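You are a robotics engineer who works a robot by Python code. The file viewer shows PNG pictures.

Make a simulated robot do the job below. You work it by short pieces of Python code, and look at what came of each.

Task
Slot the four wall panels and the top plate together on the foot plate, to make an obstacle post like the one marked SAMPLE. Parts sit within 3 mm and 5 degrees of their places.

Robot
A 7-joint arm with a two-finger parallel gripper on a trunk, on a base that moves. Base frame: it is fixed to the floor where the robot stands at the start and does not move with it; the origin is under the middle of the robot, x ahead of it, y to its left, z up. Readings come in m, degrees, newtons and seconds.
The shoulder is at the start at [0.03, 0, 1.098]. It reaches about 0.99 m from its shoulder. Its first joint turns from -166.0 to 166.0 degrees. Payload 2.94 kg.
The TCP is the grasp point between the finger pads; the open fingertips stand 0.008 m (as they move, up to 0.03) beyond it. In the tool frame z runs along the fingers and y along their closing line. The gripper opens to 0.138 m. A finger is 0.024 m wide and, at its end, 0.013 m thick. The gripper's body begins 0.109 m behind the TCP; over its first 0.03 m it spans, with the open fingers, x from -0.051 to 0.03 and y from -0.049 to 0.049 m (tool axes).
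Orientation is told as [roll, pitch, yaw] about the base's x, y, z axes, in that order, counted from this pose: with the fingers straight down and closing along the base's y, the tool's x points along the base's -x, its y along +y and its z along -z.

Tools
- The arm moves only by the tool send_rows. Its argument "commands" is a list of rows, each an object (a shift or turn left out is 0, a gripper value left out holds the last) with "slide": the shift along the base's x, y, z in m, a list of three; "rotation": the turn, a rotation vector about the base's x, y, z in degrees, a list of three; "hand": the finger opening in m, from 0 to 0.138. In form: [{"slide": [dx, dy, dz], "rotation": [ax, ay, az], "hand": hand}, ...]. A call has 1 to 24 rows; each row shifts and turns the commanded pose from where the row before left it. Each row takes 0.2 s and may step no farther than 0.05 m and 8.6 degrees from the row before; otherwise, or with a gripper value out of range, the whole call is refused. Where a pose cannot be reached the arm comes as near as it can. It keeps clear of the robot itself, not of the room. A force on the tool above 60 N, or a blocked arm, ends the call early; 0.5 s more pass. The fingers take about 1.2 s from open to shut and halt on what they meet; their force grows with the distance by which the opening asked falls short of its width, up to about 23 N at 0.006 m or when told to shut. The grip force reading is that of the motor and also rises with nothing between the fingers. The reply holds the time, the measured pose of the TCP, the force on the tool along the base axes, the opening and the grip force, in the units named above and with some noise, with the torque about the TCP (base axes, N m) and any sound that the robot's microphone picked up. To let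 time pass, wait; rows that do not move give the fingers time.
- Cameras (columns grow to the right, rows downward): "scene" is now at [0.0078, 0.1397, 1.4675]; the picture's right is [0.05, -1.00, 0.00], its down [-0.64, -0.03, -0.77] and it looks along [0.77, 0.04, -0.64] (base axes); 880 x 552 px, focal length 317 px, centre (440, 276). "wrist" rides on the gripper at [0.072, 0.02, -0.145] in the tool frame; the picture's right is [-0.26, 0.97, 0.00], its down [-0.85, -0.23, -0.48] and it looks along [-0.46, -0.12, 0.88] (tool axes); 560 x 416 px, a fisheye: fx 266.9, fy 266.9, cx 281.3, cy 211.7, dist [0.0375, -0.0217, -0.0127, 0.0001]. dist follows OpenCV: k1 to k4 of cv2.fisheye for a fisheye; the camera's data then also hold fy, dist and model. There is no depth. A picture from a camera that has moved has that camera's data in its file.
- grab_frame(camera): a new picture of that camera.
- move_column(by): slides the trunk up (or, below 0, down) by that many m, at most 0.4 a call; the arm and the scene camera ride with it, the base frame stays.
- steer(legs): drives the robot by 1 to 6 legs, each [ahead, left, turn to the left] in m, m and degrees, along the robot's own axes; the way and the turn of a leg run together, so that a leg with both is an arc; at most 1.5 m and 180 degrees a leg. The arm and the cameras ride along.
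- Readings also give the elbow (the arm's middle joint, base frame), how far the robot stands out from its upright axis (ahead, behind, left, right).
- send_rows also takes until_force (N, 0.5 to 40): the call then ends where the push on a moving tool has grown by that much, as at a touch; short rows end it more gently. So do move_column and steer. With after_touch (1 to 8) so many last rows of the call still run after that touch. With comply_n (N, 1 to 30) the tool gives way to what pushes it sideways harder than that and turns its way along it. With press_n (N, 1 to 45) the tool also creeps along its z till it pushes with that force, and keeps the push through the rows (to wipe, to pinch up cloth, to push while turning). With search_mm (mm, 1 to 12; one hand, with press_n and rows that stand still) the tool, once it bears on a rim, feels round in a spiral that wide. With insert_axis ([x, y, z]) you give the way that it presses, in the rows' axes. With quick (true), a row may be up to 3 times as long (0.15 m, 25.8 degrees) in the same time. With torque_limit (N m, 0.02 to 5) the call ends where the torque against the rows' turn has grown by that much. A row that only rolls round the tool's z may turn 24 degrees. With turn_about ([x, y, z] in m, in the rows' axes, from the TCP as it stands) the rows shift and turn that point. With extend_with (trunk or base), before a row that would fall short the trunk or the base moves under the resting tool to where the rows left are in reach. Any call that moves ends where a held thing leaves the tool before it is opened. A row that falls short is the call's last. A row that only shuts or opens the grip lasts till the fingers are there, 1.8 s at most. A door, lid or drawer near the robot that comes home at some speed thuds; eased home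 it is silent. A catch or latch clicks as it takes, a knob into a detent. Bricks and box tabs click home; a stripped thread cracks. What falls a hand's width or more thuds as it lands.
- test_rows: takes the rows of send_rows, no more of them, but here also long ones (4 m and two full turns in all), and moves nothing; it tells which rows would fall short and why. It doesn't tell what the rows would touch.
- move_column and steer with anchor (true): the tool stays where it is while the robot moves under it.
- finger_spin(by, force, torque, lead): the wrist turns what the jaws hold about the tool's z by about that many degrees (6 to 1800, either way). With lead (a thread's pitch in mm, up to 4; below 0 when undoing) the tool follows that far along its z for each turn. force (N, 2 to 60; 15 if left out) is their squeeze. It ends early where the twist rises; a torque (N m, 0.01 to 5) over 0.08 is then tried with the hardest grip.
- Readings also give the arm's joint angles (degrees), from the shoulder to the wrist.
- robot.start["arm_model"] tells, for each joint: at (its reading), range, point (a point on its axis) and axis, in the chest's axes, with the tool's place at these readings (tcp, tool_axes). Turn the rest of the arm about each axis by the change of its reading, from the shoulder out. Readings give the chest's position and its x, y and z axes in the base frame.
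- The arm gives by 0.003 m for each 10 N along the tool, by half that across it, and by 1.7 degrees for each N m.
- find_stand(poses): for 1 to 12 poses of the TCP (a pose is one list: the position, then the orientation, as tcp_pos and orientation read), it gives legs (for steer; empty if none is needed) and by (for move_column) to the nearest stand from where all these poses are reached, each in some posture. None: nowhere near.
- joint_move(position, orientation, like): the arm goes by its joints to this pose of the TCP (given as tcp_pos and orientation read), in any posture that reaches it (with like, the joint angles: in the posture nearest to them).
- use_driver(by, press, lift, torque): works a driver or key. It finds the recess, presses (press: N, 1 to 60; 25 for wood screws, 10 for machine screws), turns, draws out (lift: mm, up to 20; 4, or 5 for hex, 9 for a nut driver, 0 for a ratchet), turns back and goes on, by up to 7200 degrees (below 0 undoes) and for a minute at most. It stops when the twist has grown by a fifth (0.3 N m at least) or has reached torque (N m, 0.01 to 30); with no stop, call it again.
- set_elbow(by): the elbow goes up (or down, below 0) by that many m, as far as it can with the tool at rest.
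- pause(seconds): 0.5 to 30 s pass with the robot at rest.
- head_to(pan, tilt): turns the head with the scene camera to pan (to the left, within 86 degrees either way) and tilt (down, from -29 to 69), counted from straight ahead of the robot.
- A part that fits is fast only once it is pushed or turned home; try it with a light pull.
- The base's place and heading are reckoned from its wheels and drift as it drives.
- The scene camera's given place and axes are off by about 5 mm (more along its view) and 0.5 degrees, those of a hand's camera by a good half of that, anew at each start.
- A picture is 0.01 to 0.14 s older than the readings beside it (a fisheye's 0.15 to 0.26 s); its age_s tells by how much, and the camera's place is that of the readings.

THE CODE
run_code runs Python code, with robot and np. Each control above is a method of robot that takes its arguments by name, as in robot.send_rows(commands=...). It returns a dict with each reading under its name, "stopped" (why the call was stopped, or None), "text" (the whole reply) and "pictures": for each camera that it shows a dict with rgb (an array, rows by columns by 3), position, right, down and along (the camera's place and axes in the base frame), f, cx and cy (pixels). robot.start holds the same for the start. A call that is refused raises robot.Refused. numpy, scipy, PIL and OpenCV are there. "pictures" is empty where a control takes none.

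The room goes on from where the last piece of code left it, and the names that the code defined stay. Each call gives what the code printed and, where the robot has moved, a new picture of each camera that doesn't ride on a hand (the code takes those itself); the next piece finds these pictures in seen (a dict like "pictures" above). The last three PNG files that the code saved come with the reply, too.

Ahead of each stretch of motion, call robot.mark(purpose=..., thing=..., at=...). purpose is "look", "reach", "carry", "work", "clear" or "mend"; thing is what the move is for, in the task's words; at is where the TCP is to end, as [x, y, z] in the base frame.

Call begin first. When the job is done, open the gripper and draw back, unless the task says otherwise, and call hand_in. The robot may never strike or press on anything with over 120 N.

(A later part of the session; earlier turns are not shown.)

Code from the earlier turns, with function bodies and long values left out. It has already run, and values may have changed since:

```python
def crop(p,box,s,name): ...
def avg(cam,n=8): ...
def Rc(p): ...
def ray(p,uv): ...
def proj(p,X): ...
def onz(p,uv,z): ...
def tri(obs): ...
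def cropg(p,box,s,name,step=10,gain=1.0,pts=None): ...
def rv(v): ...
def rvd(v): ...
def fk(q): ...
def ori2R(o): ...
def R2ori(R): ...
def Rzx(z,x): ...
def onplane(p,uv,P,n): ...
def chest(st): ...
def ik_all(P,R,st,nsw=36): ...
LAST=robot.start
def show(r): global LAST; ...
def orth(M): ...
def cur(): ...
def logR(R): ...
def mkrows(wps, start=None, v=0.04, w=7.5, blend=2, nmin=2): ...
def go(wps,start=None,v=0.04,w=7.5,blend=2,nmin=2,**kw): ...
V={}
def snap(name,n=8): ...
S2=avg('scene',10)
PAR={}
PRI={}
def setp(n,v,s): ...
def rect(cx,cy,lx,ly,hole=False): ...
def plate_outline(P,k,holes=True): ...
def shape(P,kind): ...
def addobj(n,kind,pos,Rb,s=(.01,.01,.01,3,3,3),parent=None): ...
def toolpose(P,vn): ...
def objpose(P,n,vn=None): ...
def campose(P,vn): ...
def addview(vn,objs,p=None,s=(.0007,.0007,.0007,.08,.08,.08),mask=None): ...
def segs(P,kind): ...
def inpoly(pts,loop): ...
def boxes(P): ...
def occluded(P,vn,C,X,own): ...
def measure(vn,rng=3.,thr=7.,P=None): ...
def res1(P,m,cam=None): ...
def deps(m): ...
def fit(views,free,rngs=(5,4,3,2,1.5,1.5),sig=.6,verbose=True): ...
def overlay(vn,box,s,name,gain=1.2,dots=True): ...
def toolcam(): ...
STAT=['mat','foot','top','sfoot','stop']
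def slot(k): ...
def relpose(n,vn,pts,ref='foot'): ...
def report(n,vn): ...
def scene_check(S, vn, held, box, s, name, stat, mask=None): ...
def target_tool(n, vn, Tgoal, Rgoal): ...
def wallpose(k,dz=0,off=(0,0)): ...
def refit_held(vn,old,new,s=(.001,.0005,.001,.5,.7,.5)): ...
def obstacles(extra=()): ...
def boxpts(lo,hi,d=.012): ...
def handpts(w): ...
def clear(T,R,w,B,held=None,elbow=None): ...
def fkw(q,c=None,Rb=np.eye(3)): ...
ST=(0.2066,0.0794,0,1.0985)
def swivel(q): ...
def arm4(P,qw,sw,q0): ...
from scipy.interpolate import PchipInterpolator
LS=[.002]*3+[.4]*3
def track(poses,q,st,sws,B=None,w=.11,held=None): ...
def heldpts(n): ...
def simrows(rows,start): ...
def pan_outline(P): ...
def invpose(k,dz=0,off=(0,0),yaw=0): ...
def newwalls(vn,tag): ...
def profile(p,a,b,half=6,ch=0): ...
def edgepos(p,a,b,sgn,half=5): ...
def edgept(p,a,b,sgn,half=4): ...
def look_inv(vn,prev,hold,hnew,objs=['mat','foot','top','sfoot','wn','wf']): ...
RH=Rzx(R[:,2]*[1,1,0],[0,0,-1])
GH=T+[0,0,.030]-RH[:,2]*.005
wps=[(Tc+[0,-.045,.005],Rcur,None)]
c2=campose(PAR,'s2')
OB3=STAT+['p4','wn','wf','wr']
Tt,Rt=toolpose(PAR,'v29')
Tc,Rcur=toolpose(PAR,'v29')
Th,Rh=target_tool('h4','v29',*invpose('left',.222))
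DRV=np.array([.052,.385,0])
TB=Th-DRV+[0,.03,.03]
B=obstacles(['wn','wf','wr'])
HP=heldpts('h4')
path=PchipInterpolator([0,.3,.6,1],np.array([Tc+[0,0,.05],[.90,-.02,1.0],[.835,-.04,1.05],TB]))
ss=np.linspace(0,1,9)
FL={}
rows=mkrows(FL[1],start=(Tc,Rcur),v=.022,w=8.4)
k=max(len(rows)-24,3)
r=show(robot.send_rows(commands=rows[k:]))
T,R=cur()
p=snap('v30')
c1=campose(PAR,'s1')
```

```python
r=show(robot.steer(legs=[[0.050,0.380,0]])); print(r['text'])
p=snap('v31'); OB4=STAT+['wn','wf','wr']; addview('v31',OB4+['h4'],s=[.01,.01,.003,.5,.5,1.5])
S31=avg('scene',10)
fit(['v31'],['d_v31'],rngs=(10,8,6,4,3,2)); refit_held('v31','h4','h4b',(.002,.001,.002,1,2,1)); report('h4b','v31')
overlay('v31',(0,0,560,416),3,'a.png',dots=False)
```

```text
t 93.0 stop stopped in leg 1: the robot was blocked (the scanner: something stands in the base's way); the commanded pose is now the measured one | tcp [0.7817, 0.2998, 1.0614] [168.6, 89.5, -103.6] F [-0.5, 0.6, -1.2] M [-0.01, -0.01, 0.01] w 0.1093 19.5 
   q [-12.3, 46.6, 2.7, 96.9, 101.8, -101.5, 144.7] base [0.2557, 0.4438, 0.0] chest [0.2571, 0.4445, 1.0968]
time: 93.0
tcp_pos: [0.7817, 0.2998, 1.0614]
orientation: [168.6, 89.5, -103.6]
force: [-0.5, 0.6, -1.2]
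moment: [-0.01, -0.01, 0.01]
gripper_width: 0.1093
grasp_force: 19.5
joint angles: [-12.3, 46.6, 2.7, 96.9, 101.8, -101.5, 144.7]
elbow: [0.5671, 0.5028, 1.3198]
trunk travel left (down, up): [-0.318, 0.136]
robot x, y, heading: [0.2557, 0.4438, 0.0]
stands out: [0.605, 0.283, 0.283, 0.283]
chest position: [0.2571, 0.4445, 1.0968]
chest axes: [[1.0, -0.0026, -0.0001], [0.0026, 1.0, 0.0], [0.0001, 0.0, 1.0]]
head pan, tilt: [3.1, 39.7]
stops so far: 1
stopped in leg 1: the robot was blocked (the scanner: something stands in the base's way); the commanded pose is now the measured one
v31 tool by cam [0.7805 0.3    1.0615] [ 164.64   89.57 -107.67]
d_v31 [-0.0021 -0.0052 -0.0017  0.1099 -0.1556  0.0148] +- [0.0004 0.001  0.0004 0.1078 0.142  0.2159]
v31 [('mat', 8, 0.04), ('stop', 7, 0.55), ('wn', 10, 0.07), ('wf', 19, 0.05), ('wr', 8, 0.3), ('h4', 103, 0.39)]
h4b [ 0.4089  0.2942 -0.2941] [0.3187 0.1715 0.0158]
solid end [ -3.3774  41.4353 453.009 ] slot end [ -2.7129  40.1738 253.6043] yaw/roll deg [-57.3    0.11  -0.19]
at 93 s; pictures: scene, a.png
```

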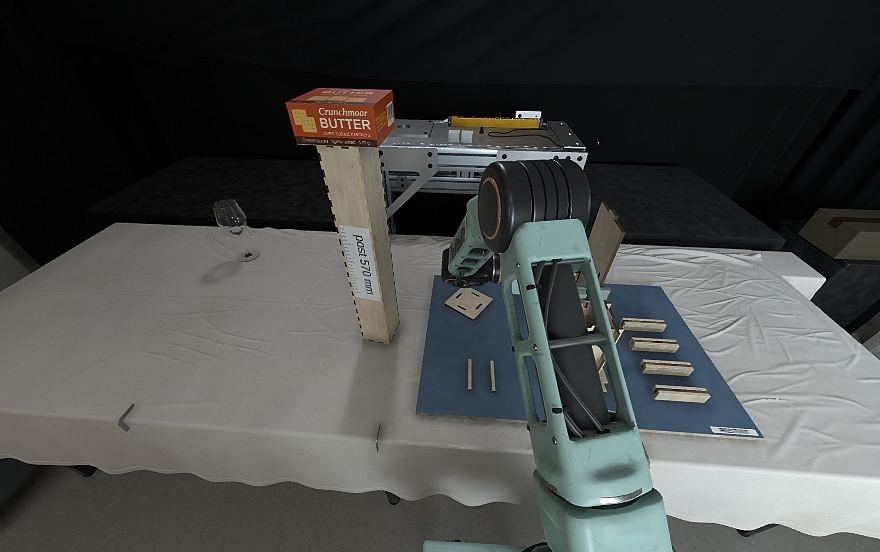

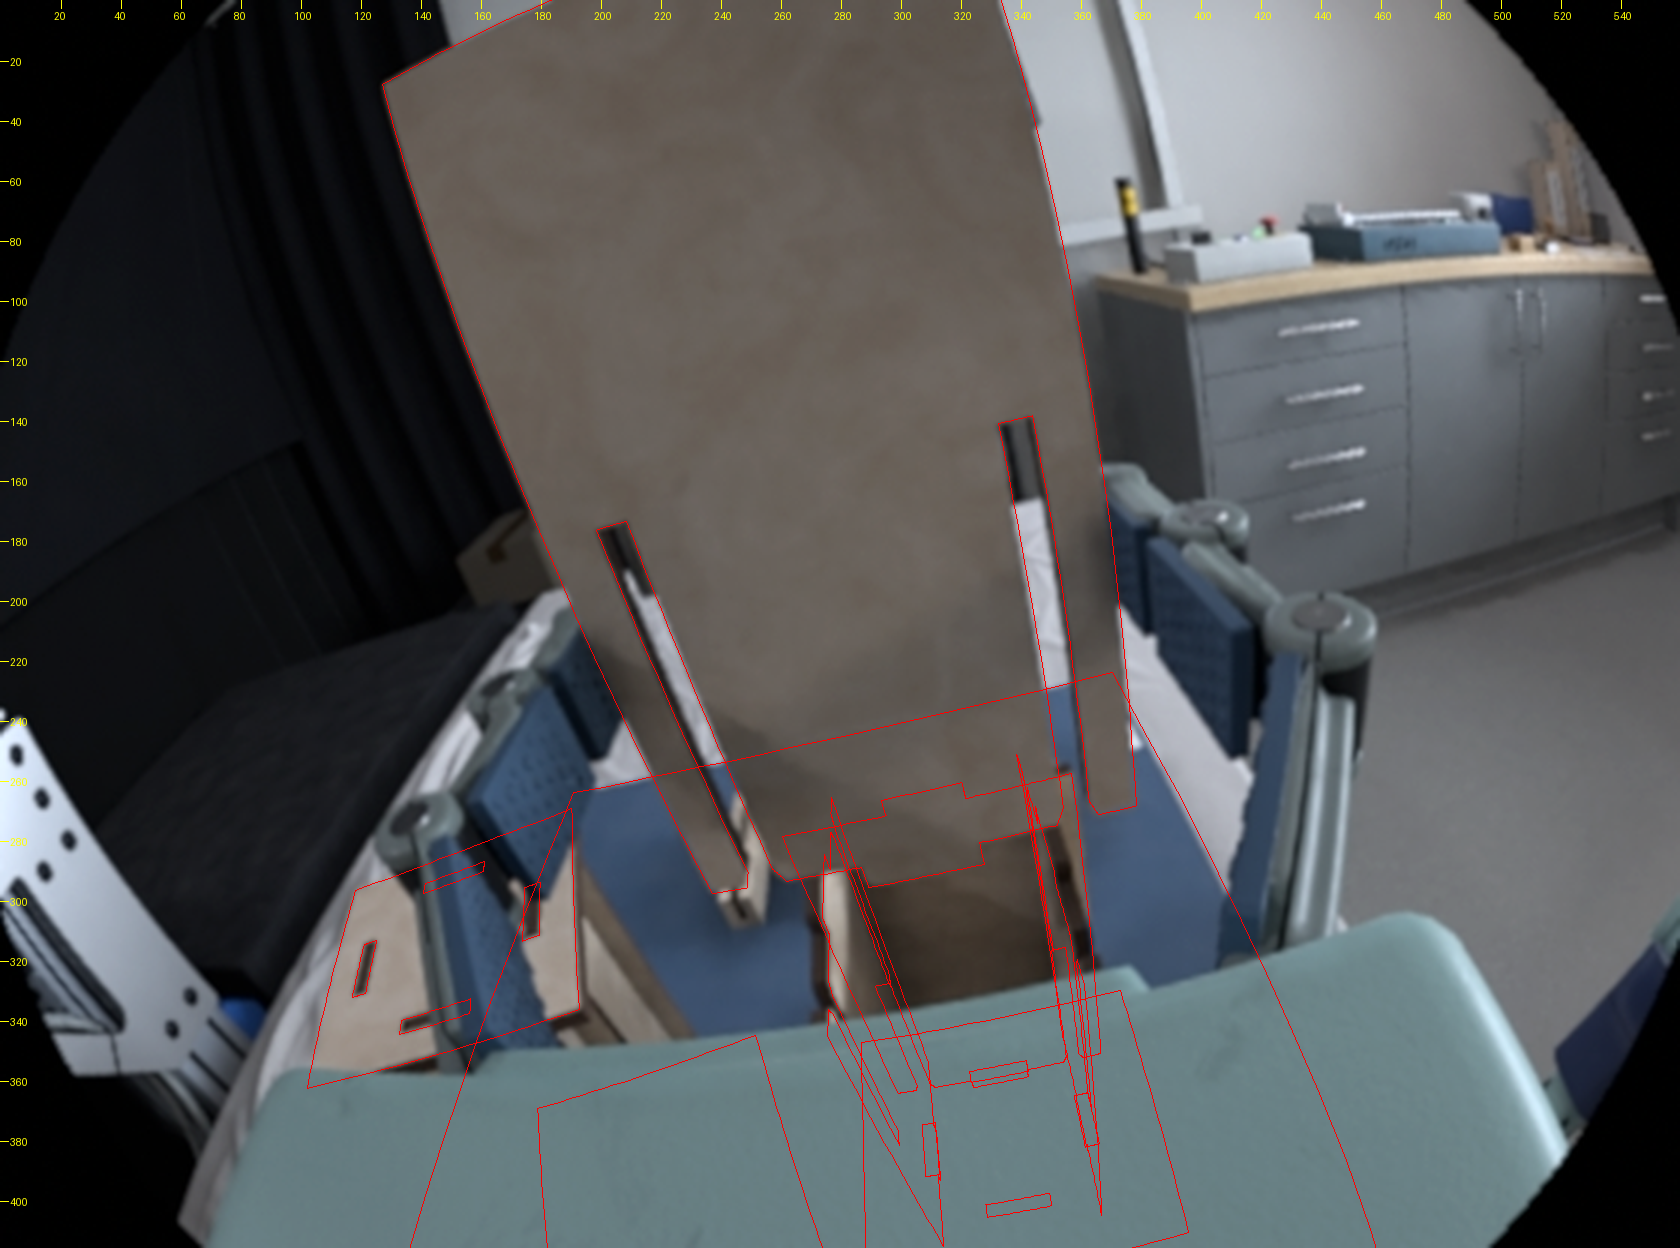

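```python
addview('s31',['mat','top'],S31,s=[.01,.01,.001,.05,.05,1],mask=[[(438,240),(480,150),(630,190),(630,290),(615,340),(670,500),(540,500),(490,290),(438,292)]])
fit(['s31'],['d_s31'],rngs=(5,3,2,1.5))
d=PAR['d_s31']; X=V['v31']['Tm']; print('drift at tool',rvd(d[3:])@(X-S31['position'])+S31['position']+d[:3]-X)
T1,R1_=target_tool('h4b','v31',*invpose('left',.212,(-.0005,0),0))
r=go([(T1,R1_,None)],start=toolpose(PAR,'v31'),v=.015)
p=snap('v32'); addview('v32',OB4+['h4b'],s=[.005,.005,.003,.4,.4,.5]); PAR['d_v32'][:]=PAR['d_v31']
fit(['v32'],['d_v32'],rngs=(4,3,2,1.5)); report('h4b','v32')
overlay('v32',(80,200,420,350),5,'a.png',gain=1.4)
```

```text
d_s31 [-0.     -0.0034 -0.0008  0.0238  0.0131 -0.2973] +- [0.0007 0.0009 0.0006 0.041  0.0402 0.0458]
s31 [('mat', 156, 0.08), ('top', 32, 0.07)]
drift at tool [-0.0016 -0.0059 -0.001 ]
t 94.1 stop None | tcp [0.7841, 0.2996, 1.0193] [139.3, 89.9, -132.5] F [-0.5, -0.1, -0.8] M [-0.02, 0.0, 0.0] w 0.1093 19.6 
   q [-12.3, 51.5, 2.6, 95.6, 102.1, -100.1, 148.3] base [0.2557, 0.4438, 0.0] chest [0.2572, 0.4446, 1.0968]
v32 tool by cam [0.7845 0.2988 1.0209] [ 148.48   89.8  -123.31]
d_v32 [-0.002  -0.0026  0.0006  0.0746 -0.0658 -0.211 ] +- [0.0002 0.0004 0.0003 0.0783 0.0769 0.1003]
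v32 [('mat', 5, 0.1), ('sfoot', 5, 0.13), ('stop', 58, 0.07), ('wn', 8, 0.08), ('wf', 31, 0.12), ('wr', 4, 0.08), ('h4b', 123, 0.21)]
solid end [  0.3561  42.6582 413.9052] slot end [  0.589   42.4288 214.4956] yaw/roll deg [-57.3   -0.03  -0.07]
at 94 s; pictures: scene, a.png
```

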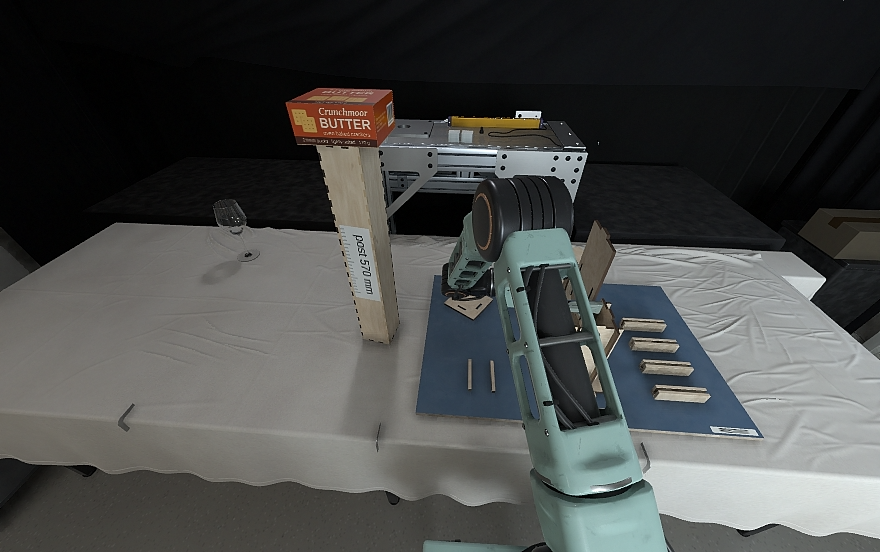

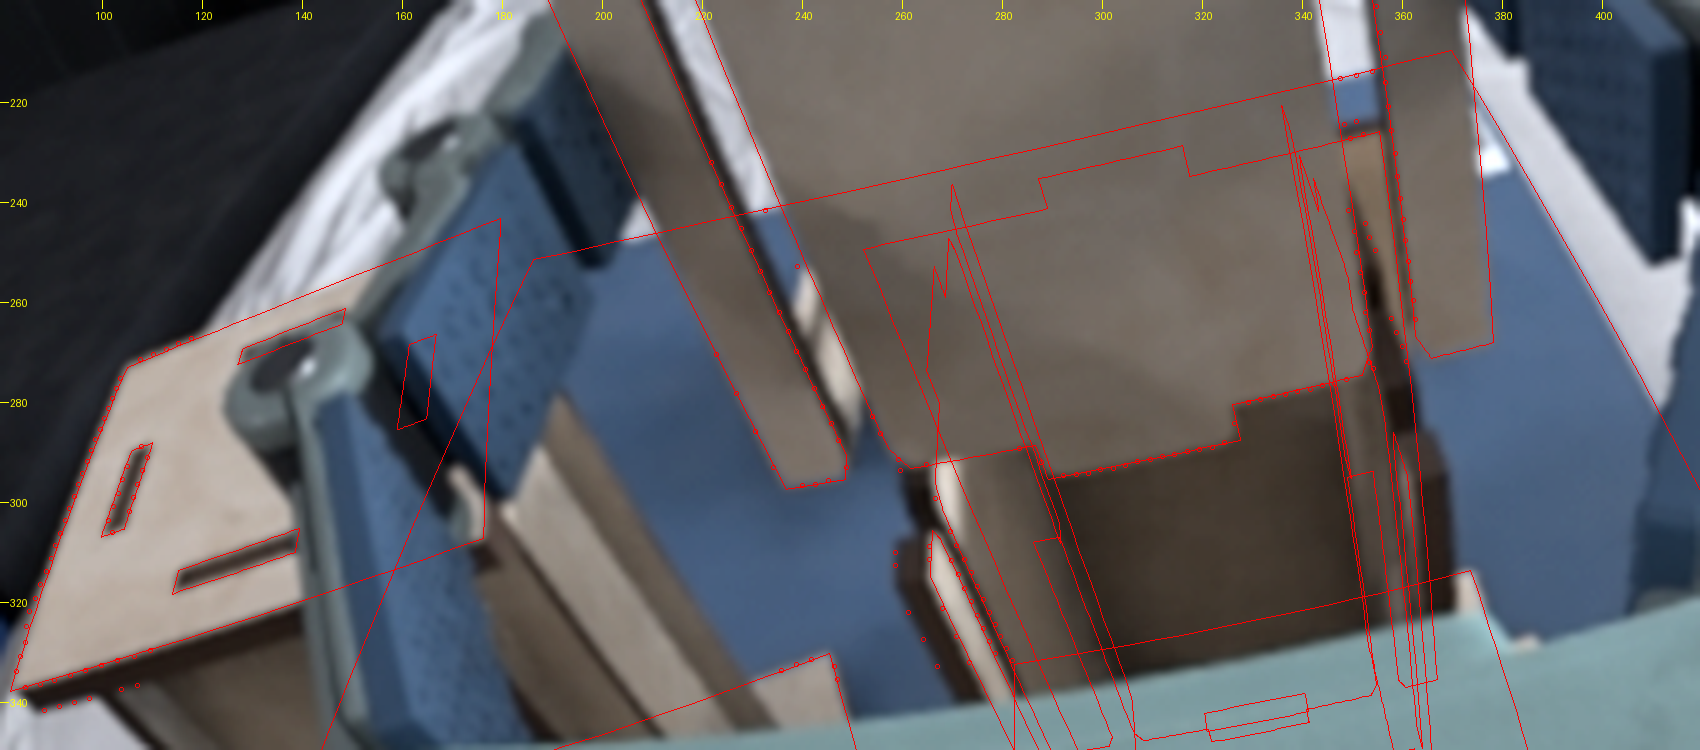

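```python
T1,R1_=target_tool('h4b','v32',*invpose('left',.207,(0,.0006),0))
robot.mark(purpose='work',thing='wall panel',at=[0.784,0.298,0.807])
r=go([(T1,R1_,None),(T1-[0,0,.087],R1_,None)],start=toolpose(PAR,'v32'),v=.005,until_force=3); print(r['elbow'],swivel(r['joint angles']))
LS=[.005,.005,.003,.4,.4,.5]
p=snap('v33'); addview('v33',OB4+['h4b'],s=LS); PAR['d_v33'][:]=PAR['d_v32']
fit(['v33'],['d_v33'],rngs=(4,3,2,1.5)); refit_held('v33','h4b','h4c',(.001,.001,.001,.5,1,.5)); report('h4c','v33')
overlay('v33',(40,100,420,350),4,'a.png',gain=1.4)
for uv in [(470,359),(470,386),(470,389)]: print(onz(campose(PAR,'s31'),uv,.74))
print(tri([(campose(PAR,'v13'),(389,236)),(campose(PAR,'s1'),(358,367.3))]))
```

```text
t 98.6 stop None | tcp [0.7835, 0.2966, 0.9282] [132.4, 89.8, -139.9] F [-0.4, 0.9, 0.1] M [0.0, 0.02, -0.01] w 0.1093 19.8 
   q [-12.5, 63.6, 2.0, 90.4, 103.2, -98.4, 155.1] base [0.2557, 0.4438, 0.0] chest [0.2571, 0.4446, 1.0968]
[0.6159, 0.5185, 1.2253] 1.8804090597012042
v33 tool by cam [0.7815 0.2964 0.9287] [ 108.71   89.87 -163.62]
d_v33 [-0.0014 -0.003  -0.0013  0.2033 -0.0473 -0.1673] +- [0.0001 0.0002 0.0002 0.0659 0.0476 0.0813]
v33 [('sfoot', 17, 0.12), ('stop', 158, 0.09), ('wn', 27, 0.14), ('wf', 55, 0.34), ('h4b', 74, 0.14)]
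h4c [ 0.2252 -0.2658  0.1958] [-0.2748 -0.15    0.0024]
solid end [ -0.303   38.6343 320.4581] slot end [ -0.3012  39.4974 121.0502] yaw/roll deg [-57.29   0.72   0.  ]
[0.7835 0.5178 0.74  ]
[0.7019 0.5205 0.74  ]
[0.6935 0.5208 0.74  ]
(array([0.6929, 0.4617, 0.7401]), [array([ 0. , -0.2]), array([-0.1, -0.1])])
at 99 s; pictures: scene, a.png
```

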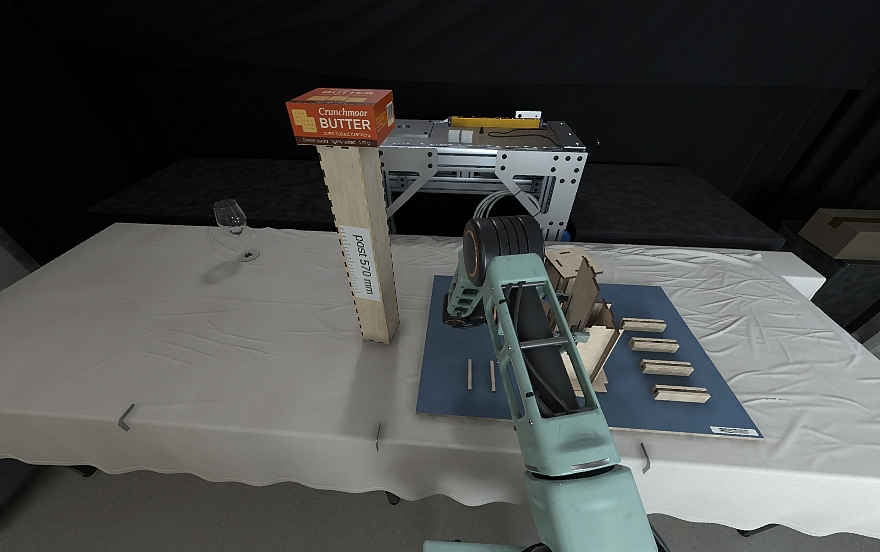

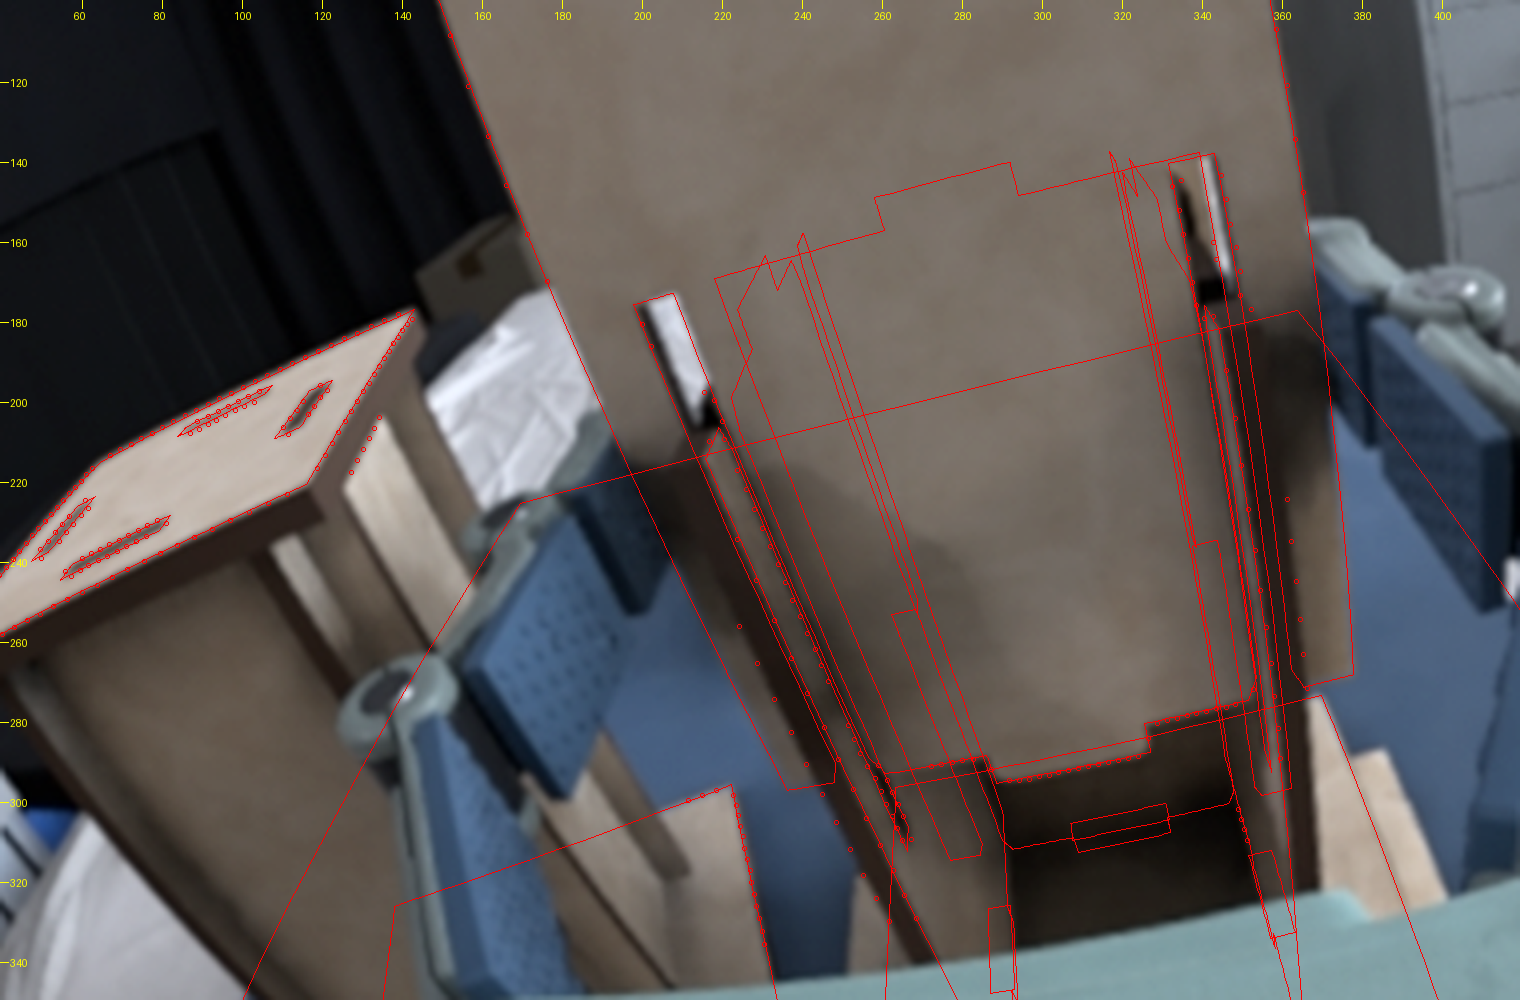

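```python
T1,R1_=target_tool('h4c','v33',*invpose('left',.108,(0.0002,.0003),-.3))
r=go([(T1,R1_,None),(T1-[0,0,.096],R1_,None)],start=toolpose(PAR,'v33'),v=.005,until_force=5); print(r['elbow'],swivel(r['joint angles']))
OB5=['mat','foot','sfoot','wn','wf']
look_inv('v34','v33','h4c','h4d',OB5)
print(clear(*toolpose(PAR,'v34'),.11,obstacles()))
overlay('v34',(270,265,350,315),16,'a.png',gain=2,dots=False)
```

```text
t 103.7 stop None | tcp [0.7843, 0.2962, 0.8192] [121.5, 89.7, -150.5] F [0.3, 0.7, -0.4] M [-0.02, 0.01, -0.01] w 0.1093 19.2 
   q [-13.0, 79.2, 1.4, 79.0, 103.4, -96.9, 159.0] base [0.2557, 0.4438, 0.0] chest [0.257, 0.4445, 1.0968]
[0.6391, 0.5247, 1.1292] 1.5553986116819185
v34 tool by cam [0.7845 0.2972 0.819 ] [ 116.31   89.85 -155.54]
h4d [ 0.1722 -0.0786 -0.0023] [-0.0536 -0.1773 -0.0369]
solid end [ -1.3278  39.9707 213.9275] slot end [-0.1822 42.168  14.5331] yaw/roll deg [-57.29   0.01  -0.33]
('sticks', np.float64(0.022))
at 104 s; pictures: scene, b.png, a.png
```

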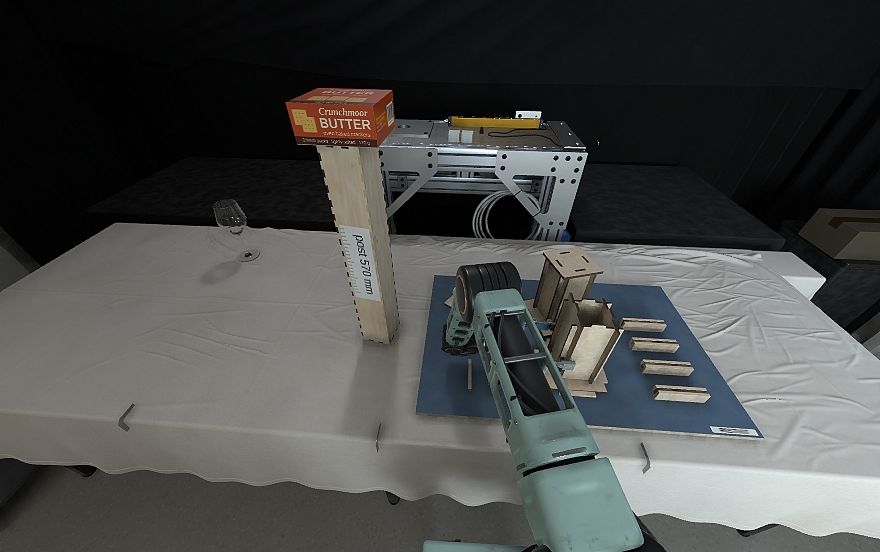

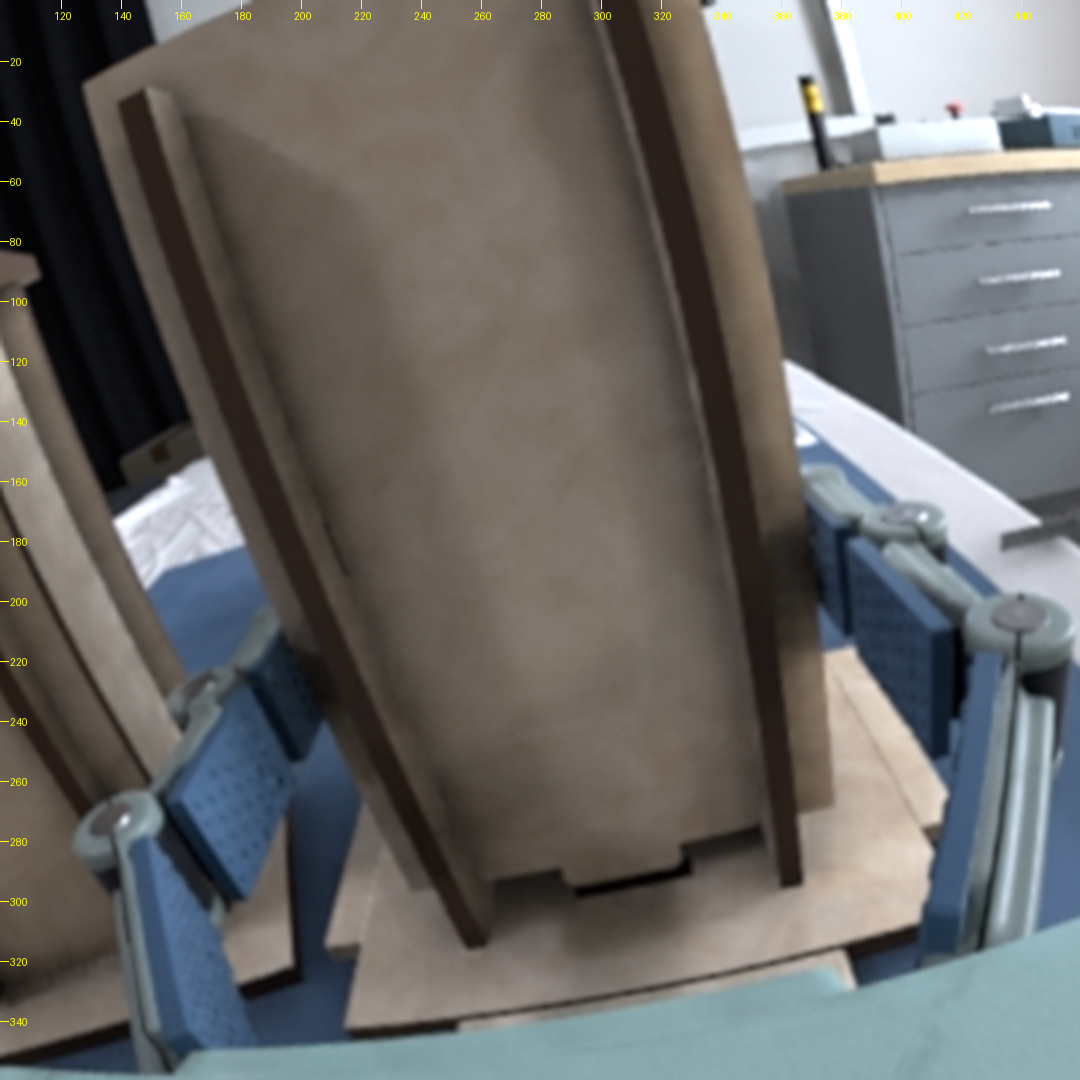

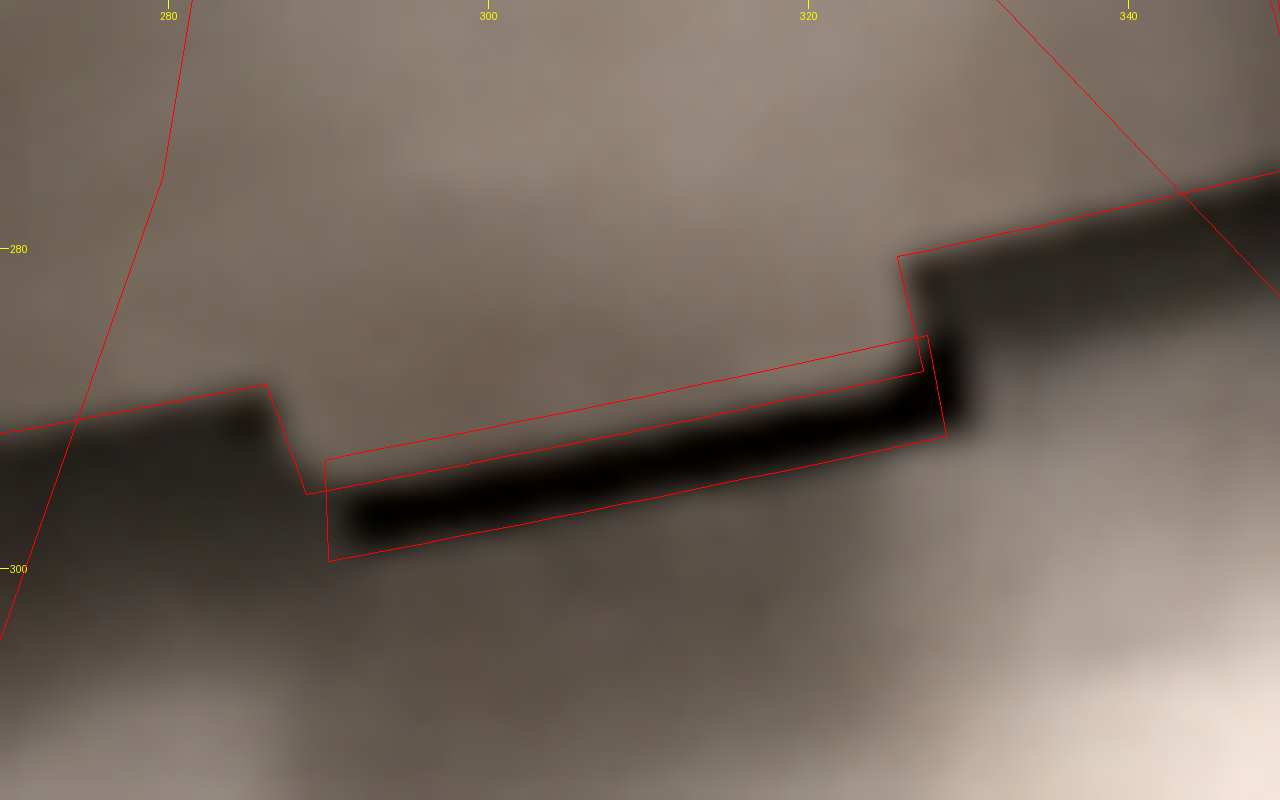

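```python
print(PAR['d_v33'],PAR['d_v34'])
V['v34']['objs']=['mat','foot','sfoot','h4d']
PRI['d_v34']=(PAR['d_v33'].copy(),np.array([.001]*3+[.2]*3)); PAR['d_v34'][:]=PAR['d_v33']
fit(['v34'],['d_v34','h4d'],rngs=(4,3,2,1.5)); report('h4d','v34')
overlay('v34',(60,0,460,350),4,'a.png',gain=1.4)
overlay('v34',(270,265,350,315),12,'b.png',gain=2,dots=False)
p=V['v34']; cam=campose(PAR,'v34'); T,R=objpose(PAR,'h4d','v34')
for a,b,s,d in [((130,25.5),(145,18.5),1,.003),((140.5,32),(147,29),-1,.015),((255.5,315.3),(260.5,314.5),1,.015),((360.5,295),(365.5,294.2),1,.015),((330,279.5),(350,275.5),-1,.003)]:
    X=onplane(cam,edgept(p,a,b,s),T-R[:,2]*d,R[:,2]); print((R.T@(X-T))*1000)
```

```text
[-0.0014 -0.003  -0.0013  0.2023 -0.048  -0.1676] [-0.0036 -0.0011  0.0013  0.4177 -0.485   0.2111]
d_v34 [-0.0015 -0.0027 -0.0007  0.0912 -0.0511 -0.1259] +- [0.0002 0.0002 0.0002 0.0653 0.0572 0.0973]
h4d [ 0.0311  0.0018  0.0043 -0.1212  0.5791 -0.4201] +- [0.0003 0.0001 0.0002 0.3167 0.2306 0.0936]
v34 [('mat', 23, 0.07), ('foot', 20, 0.07), ('sfoot', 9, 0.04), ('h4d', 96, 0.16)]
solid end [  0.9858  41.3861 211.4392] slot end [-0.6717 39.7671 12.0428] yaw/roll deg [-57.29   0.42   0.47]
[-47.6434 -99.9073  -3.    ]
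[-40.0576 -88.0162 -15.    ]
[-42.5541 111.333  -15.    ]
[ 37.6572 111.7432 -15.    ]
[23.8019 99.9962 -3.    ]
at 104 s; pictures: a.png, b.png
```

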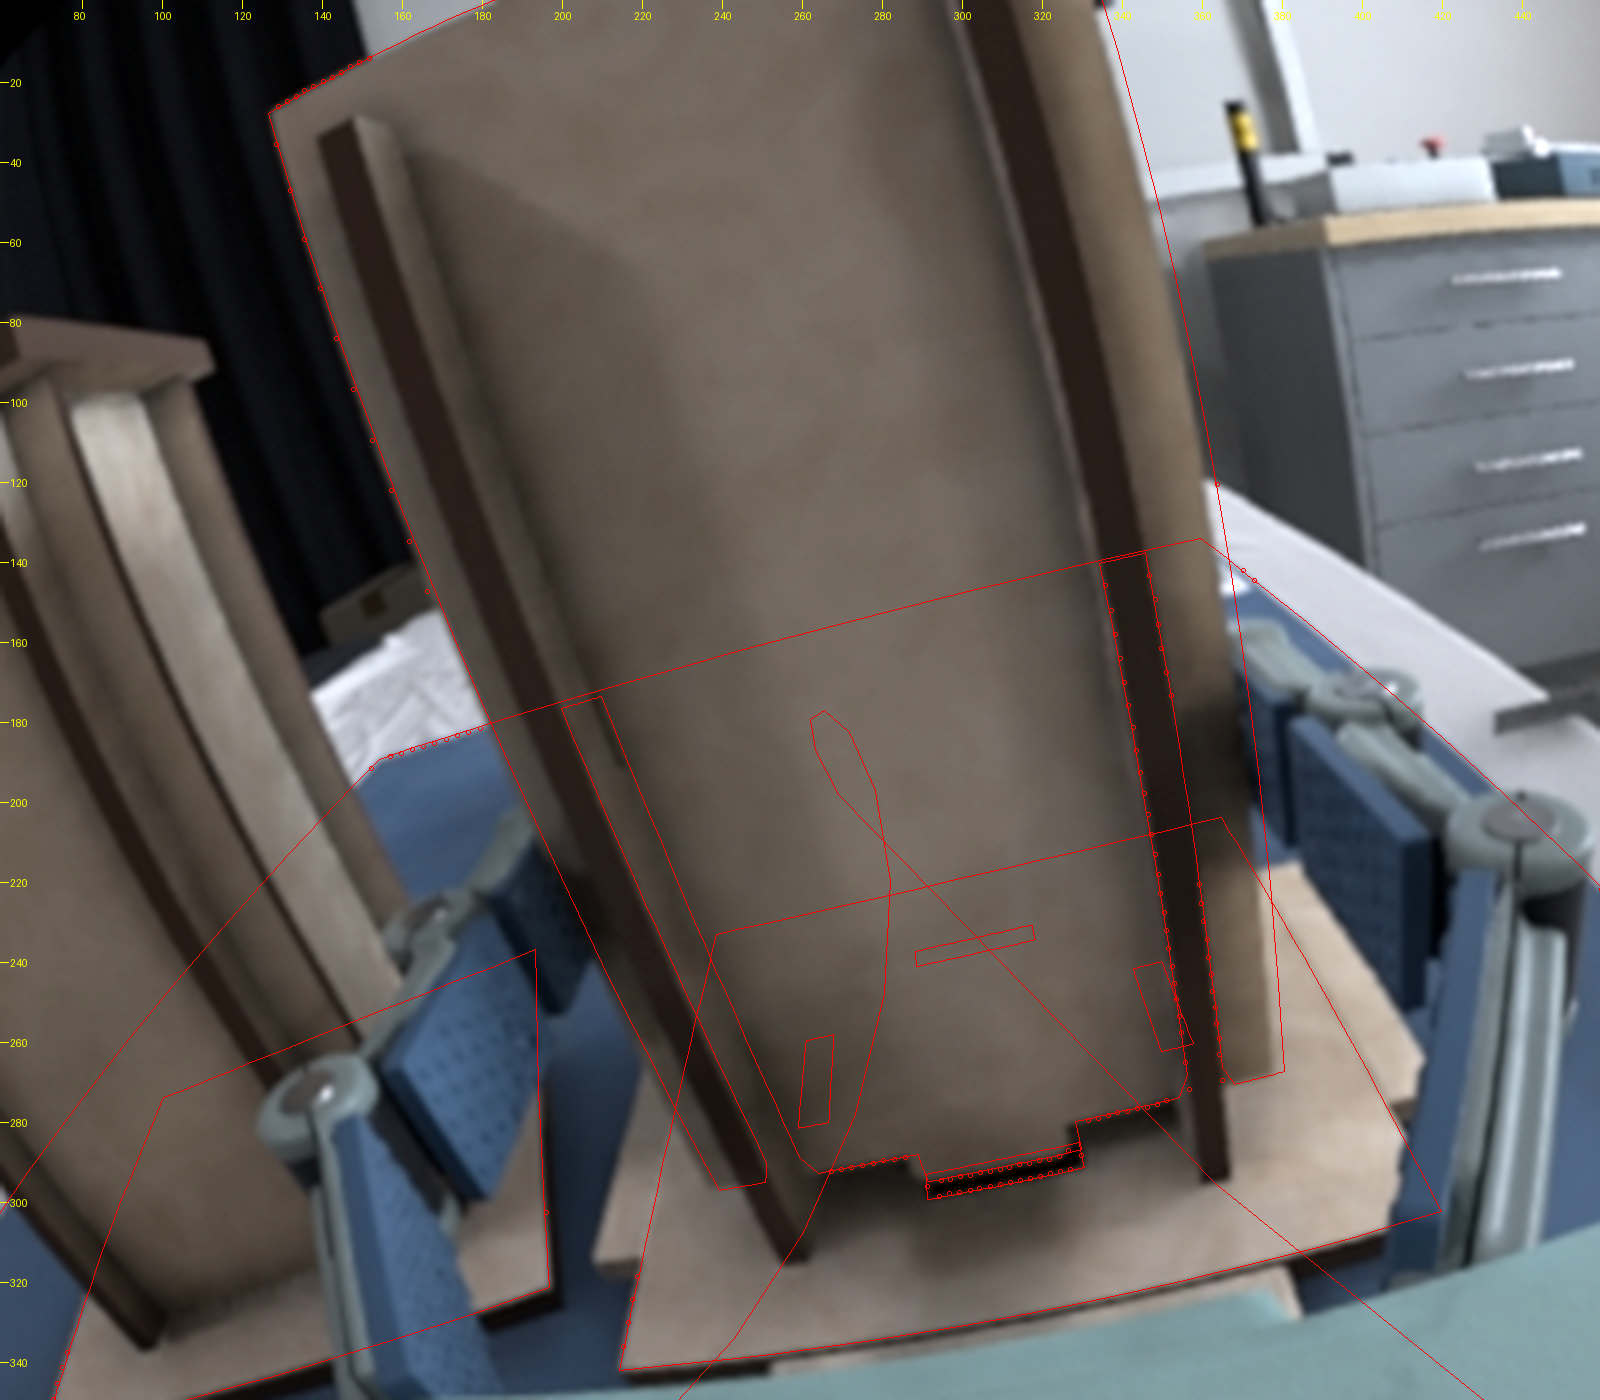

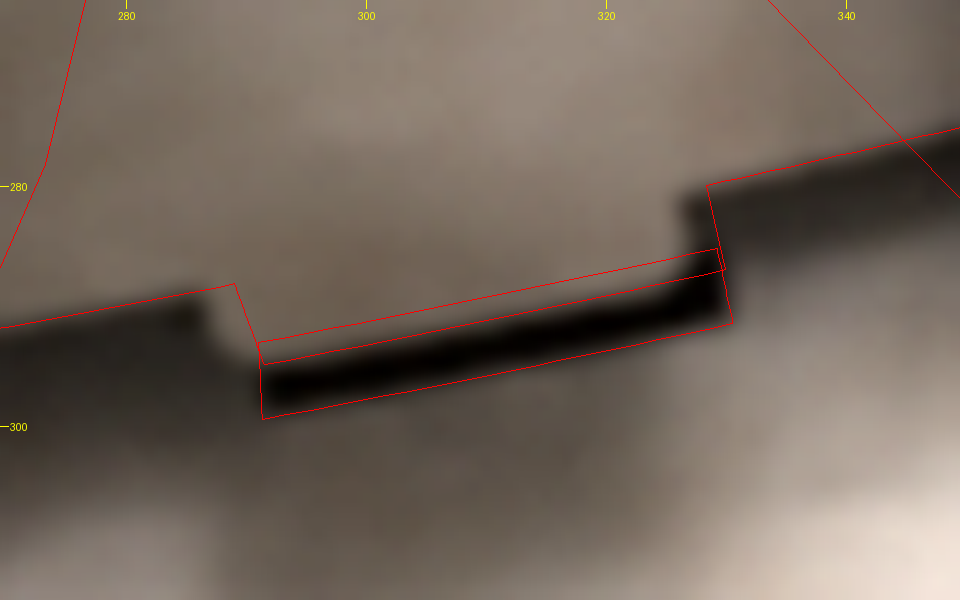

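```python
report('h4c','v34')
rows=[{'slide':[-.0008,.0001,-.001],'rotation':[0,.1,0]},{'slide':[-.0002,0,-.0015]}]+[{'slide':[0,0,-.002]}]*6
r=show(robot.send_rows(commands=rows,until_force=6))
def look_left(vn):
    p=snap(vn); addview(vn,['mat','foot','sfoot','h4c'],s=LS); PRI['d_'+vn]=(PAR['d_v34'].copy(),np.array([.001]*3+[.2]*3)); PAR['d_'+vn][:]=PAR['d_v34']
    fit([vn],['d_'+vn],rngs=(4,3,2,1.5),verbose=False); report('h4c',vn)
    cropg(p,(60,0,460,350),3,'a.png',gain=1.4,step=20); overlay(vn,(270,265,350,315),12,'b.png',gain=2,dots=False)
look_left('v35')
```

```text
solid end [  1.5978  39.5107 211.7697] slot end [ 1.4069 39.9038 12.3604] yaw/roll deg [-57.3    0.29   0.06]
t 106.1 stop stopped in row 8: the force on the tool changed by as much as was asked; the commanded pose now lies on the row's line, as far along as the tool got | tcp [0.7827, 0.2986, 0.8083] [155.7, 89.7, -116.1] F [0.4, 0.2, 0.4] M [0.09, 0.0, -0.04] w 0.1093 20.0 
   q [-12.5, 80.8, 2.3, 78.0, 102.7, -97.5, 159.7] base [0.2557, 0.4438, 0.0] chest [0.2566, 0.4433, 1.0963]
v35 tool by cam [0.783  0.2987 0.8076] [ 157.77   89.82 -114.07]
solid end [ -0.5083  40.4681 200.1376] slot end [-0.6633 40.2542  0.728 ] yaw/roll deg [-57.3    0.21   0.04]
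at 106 s; pictures: scene, a.png, b.png
```

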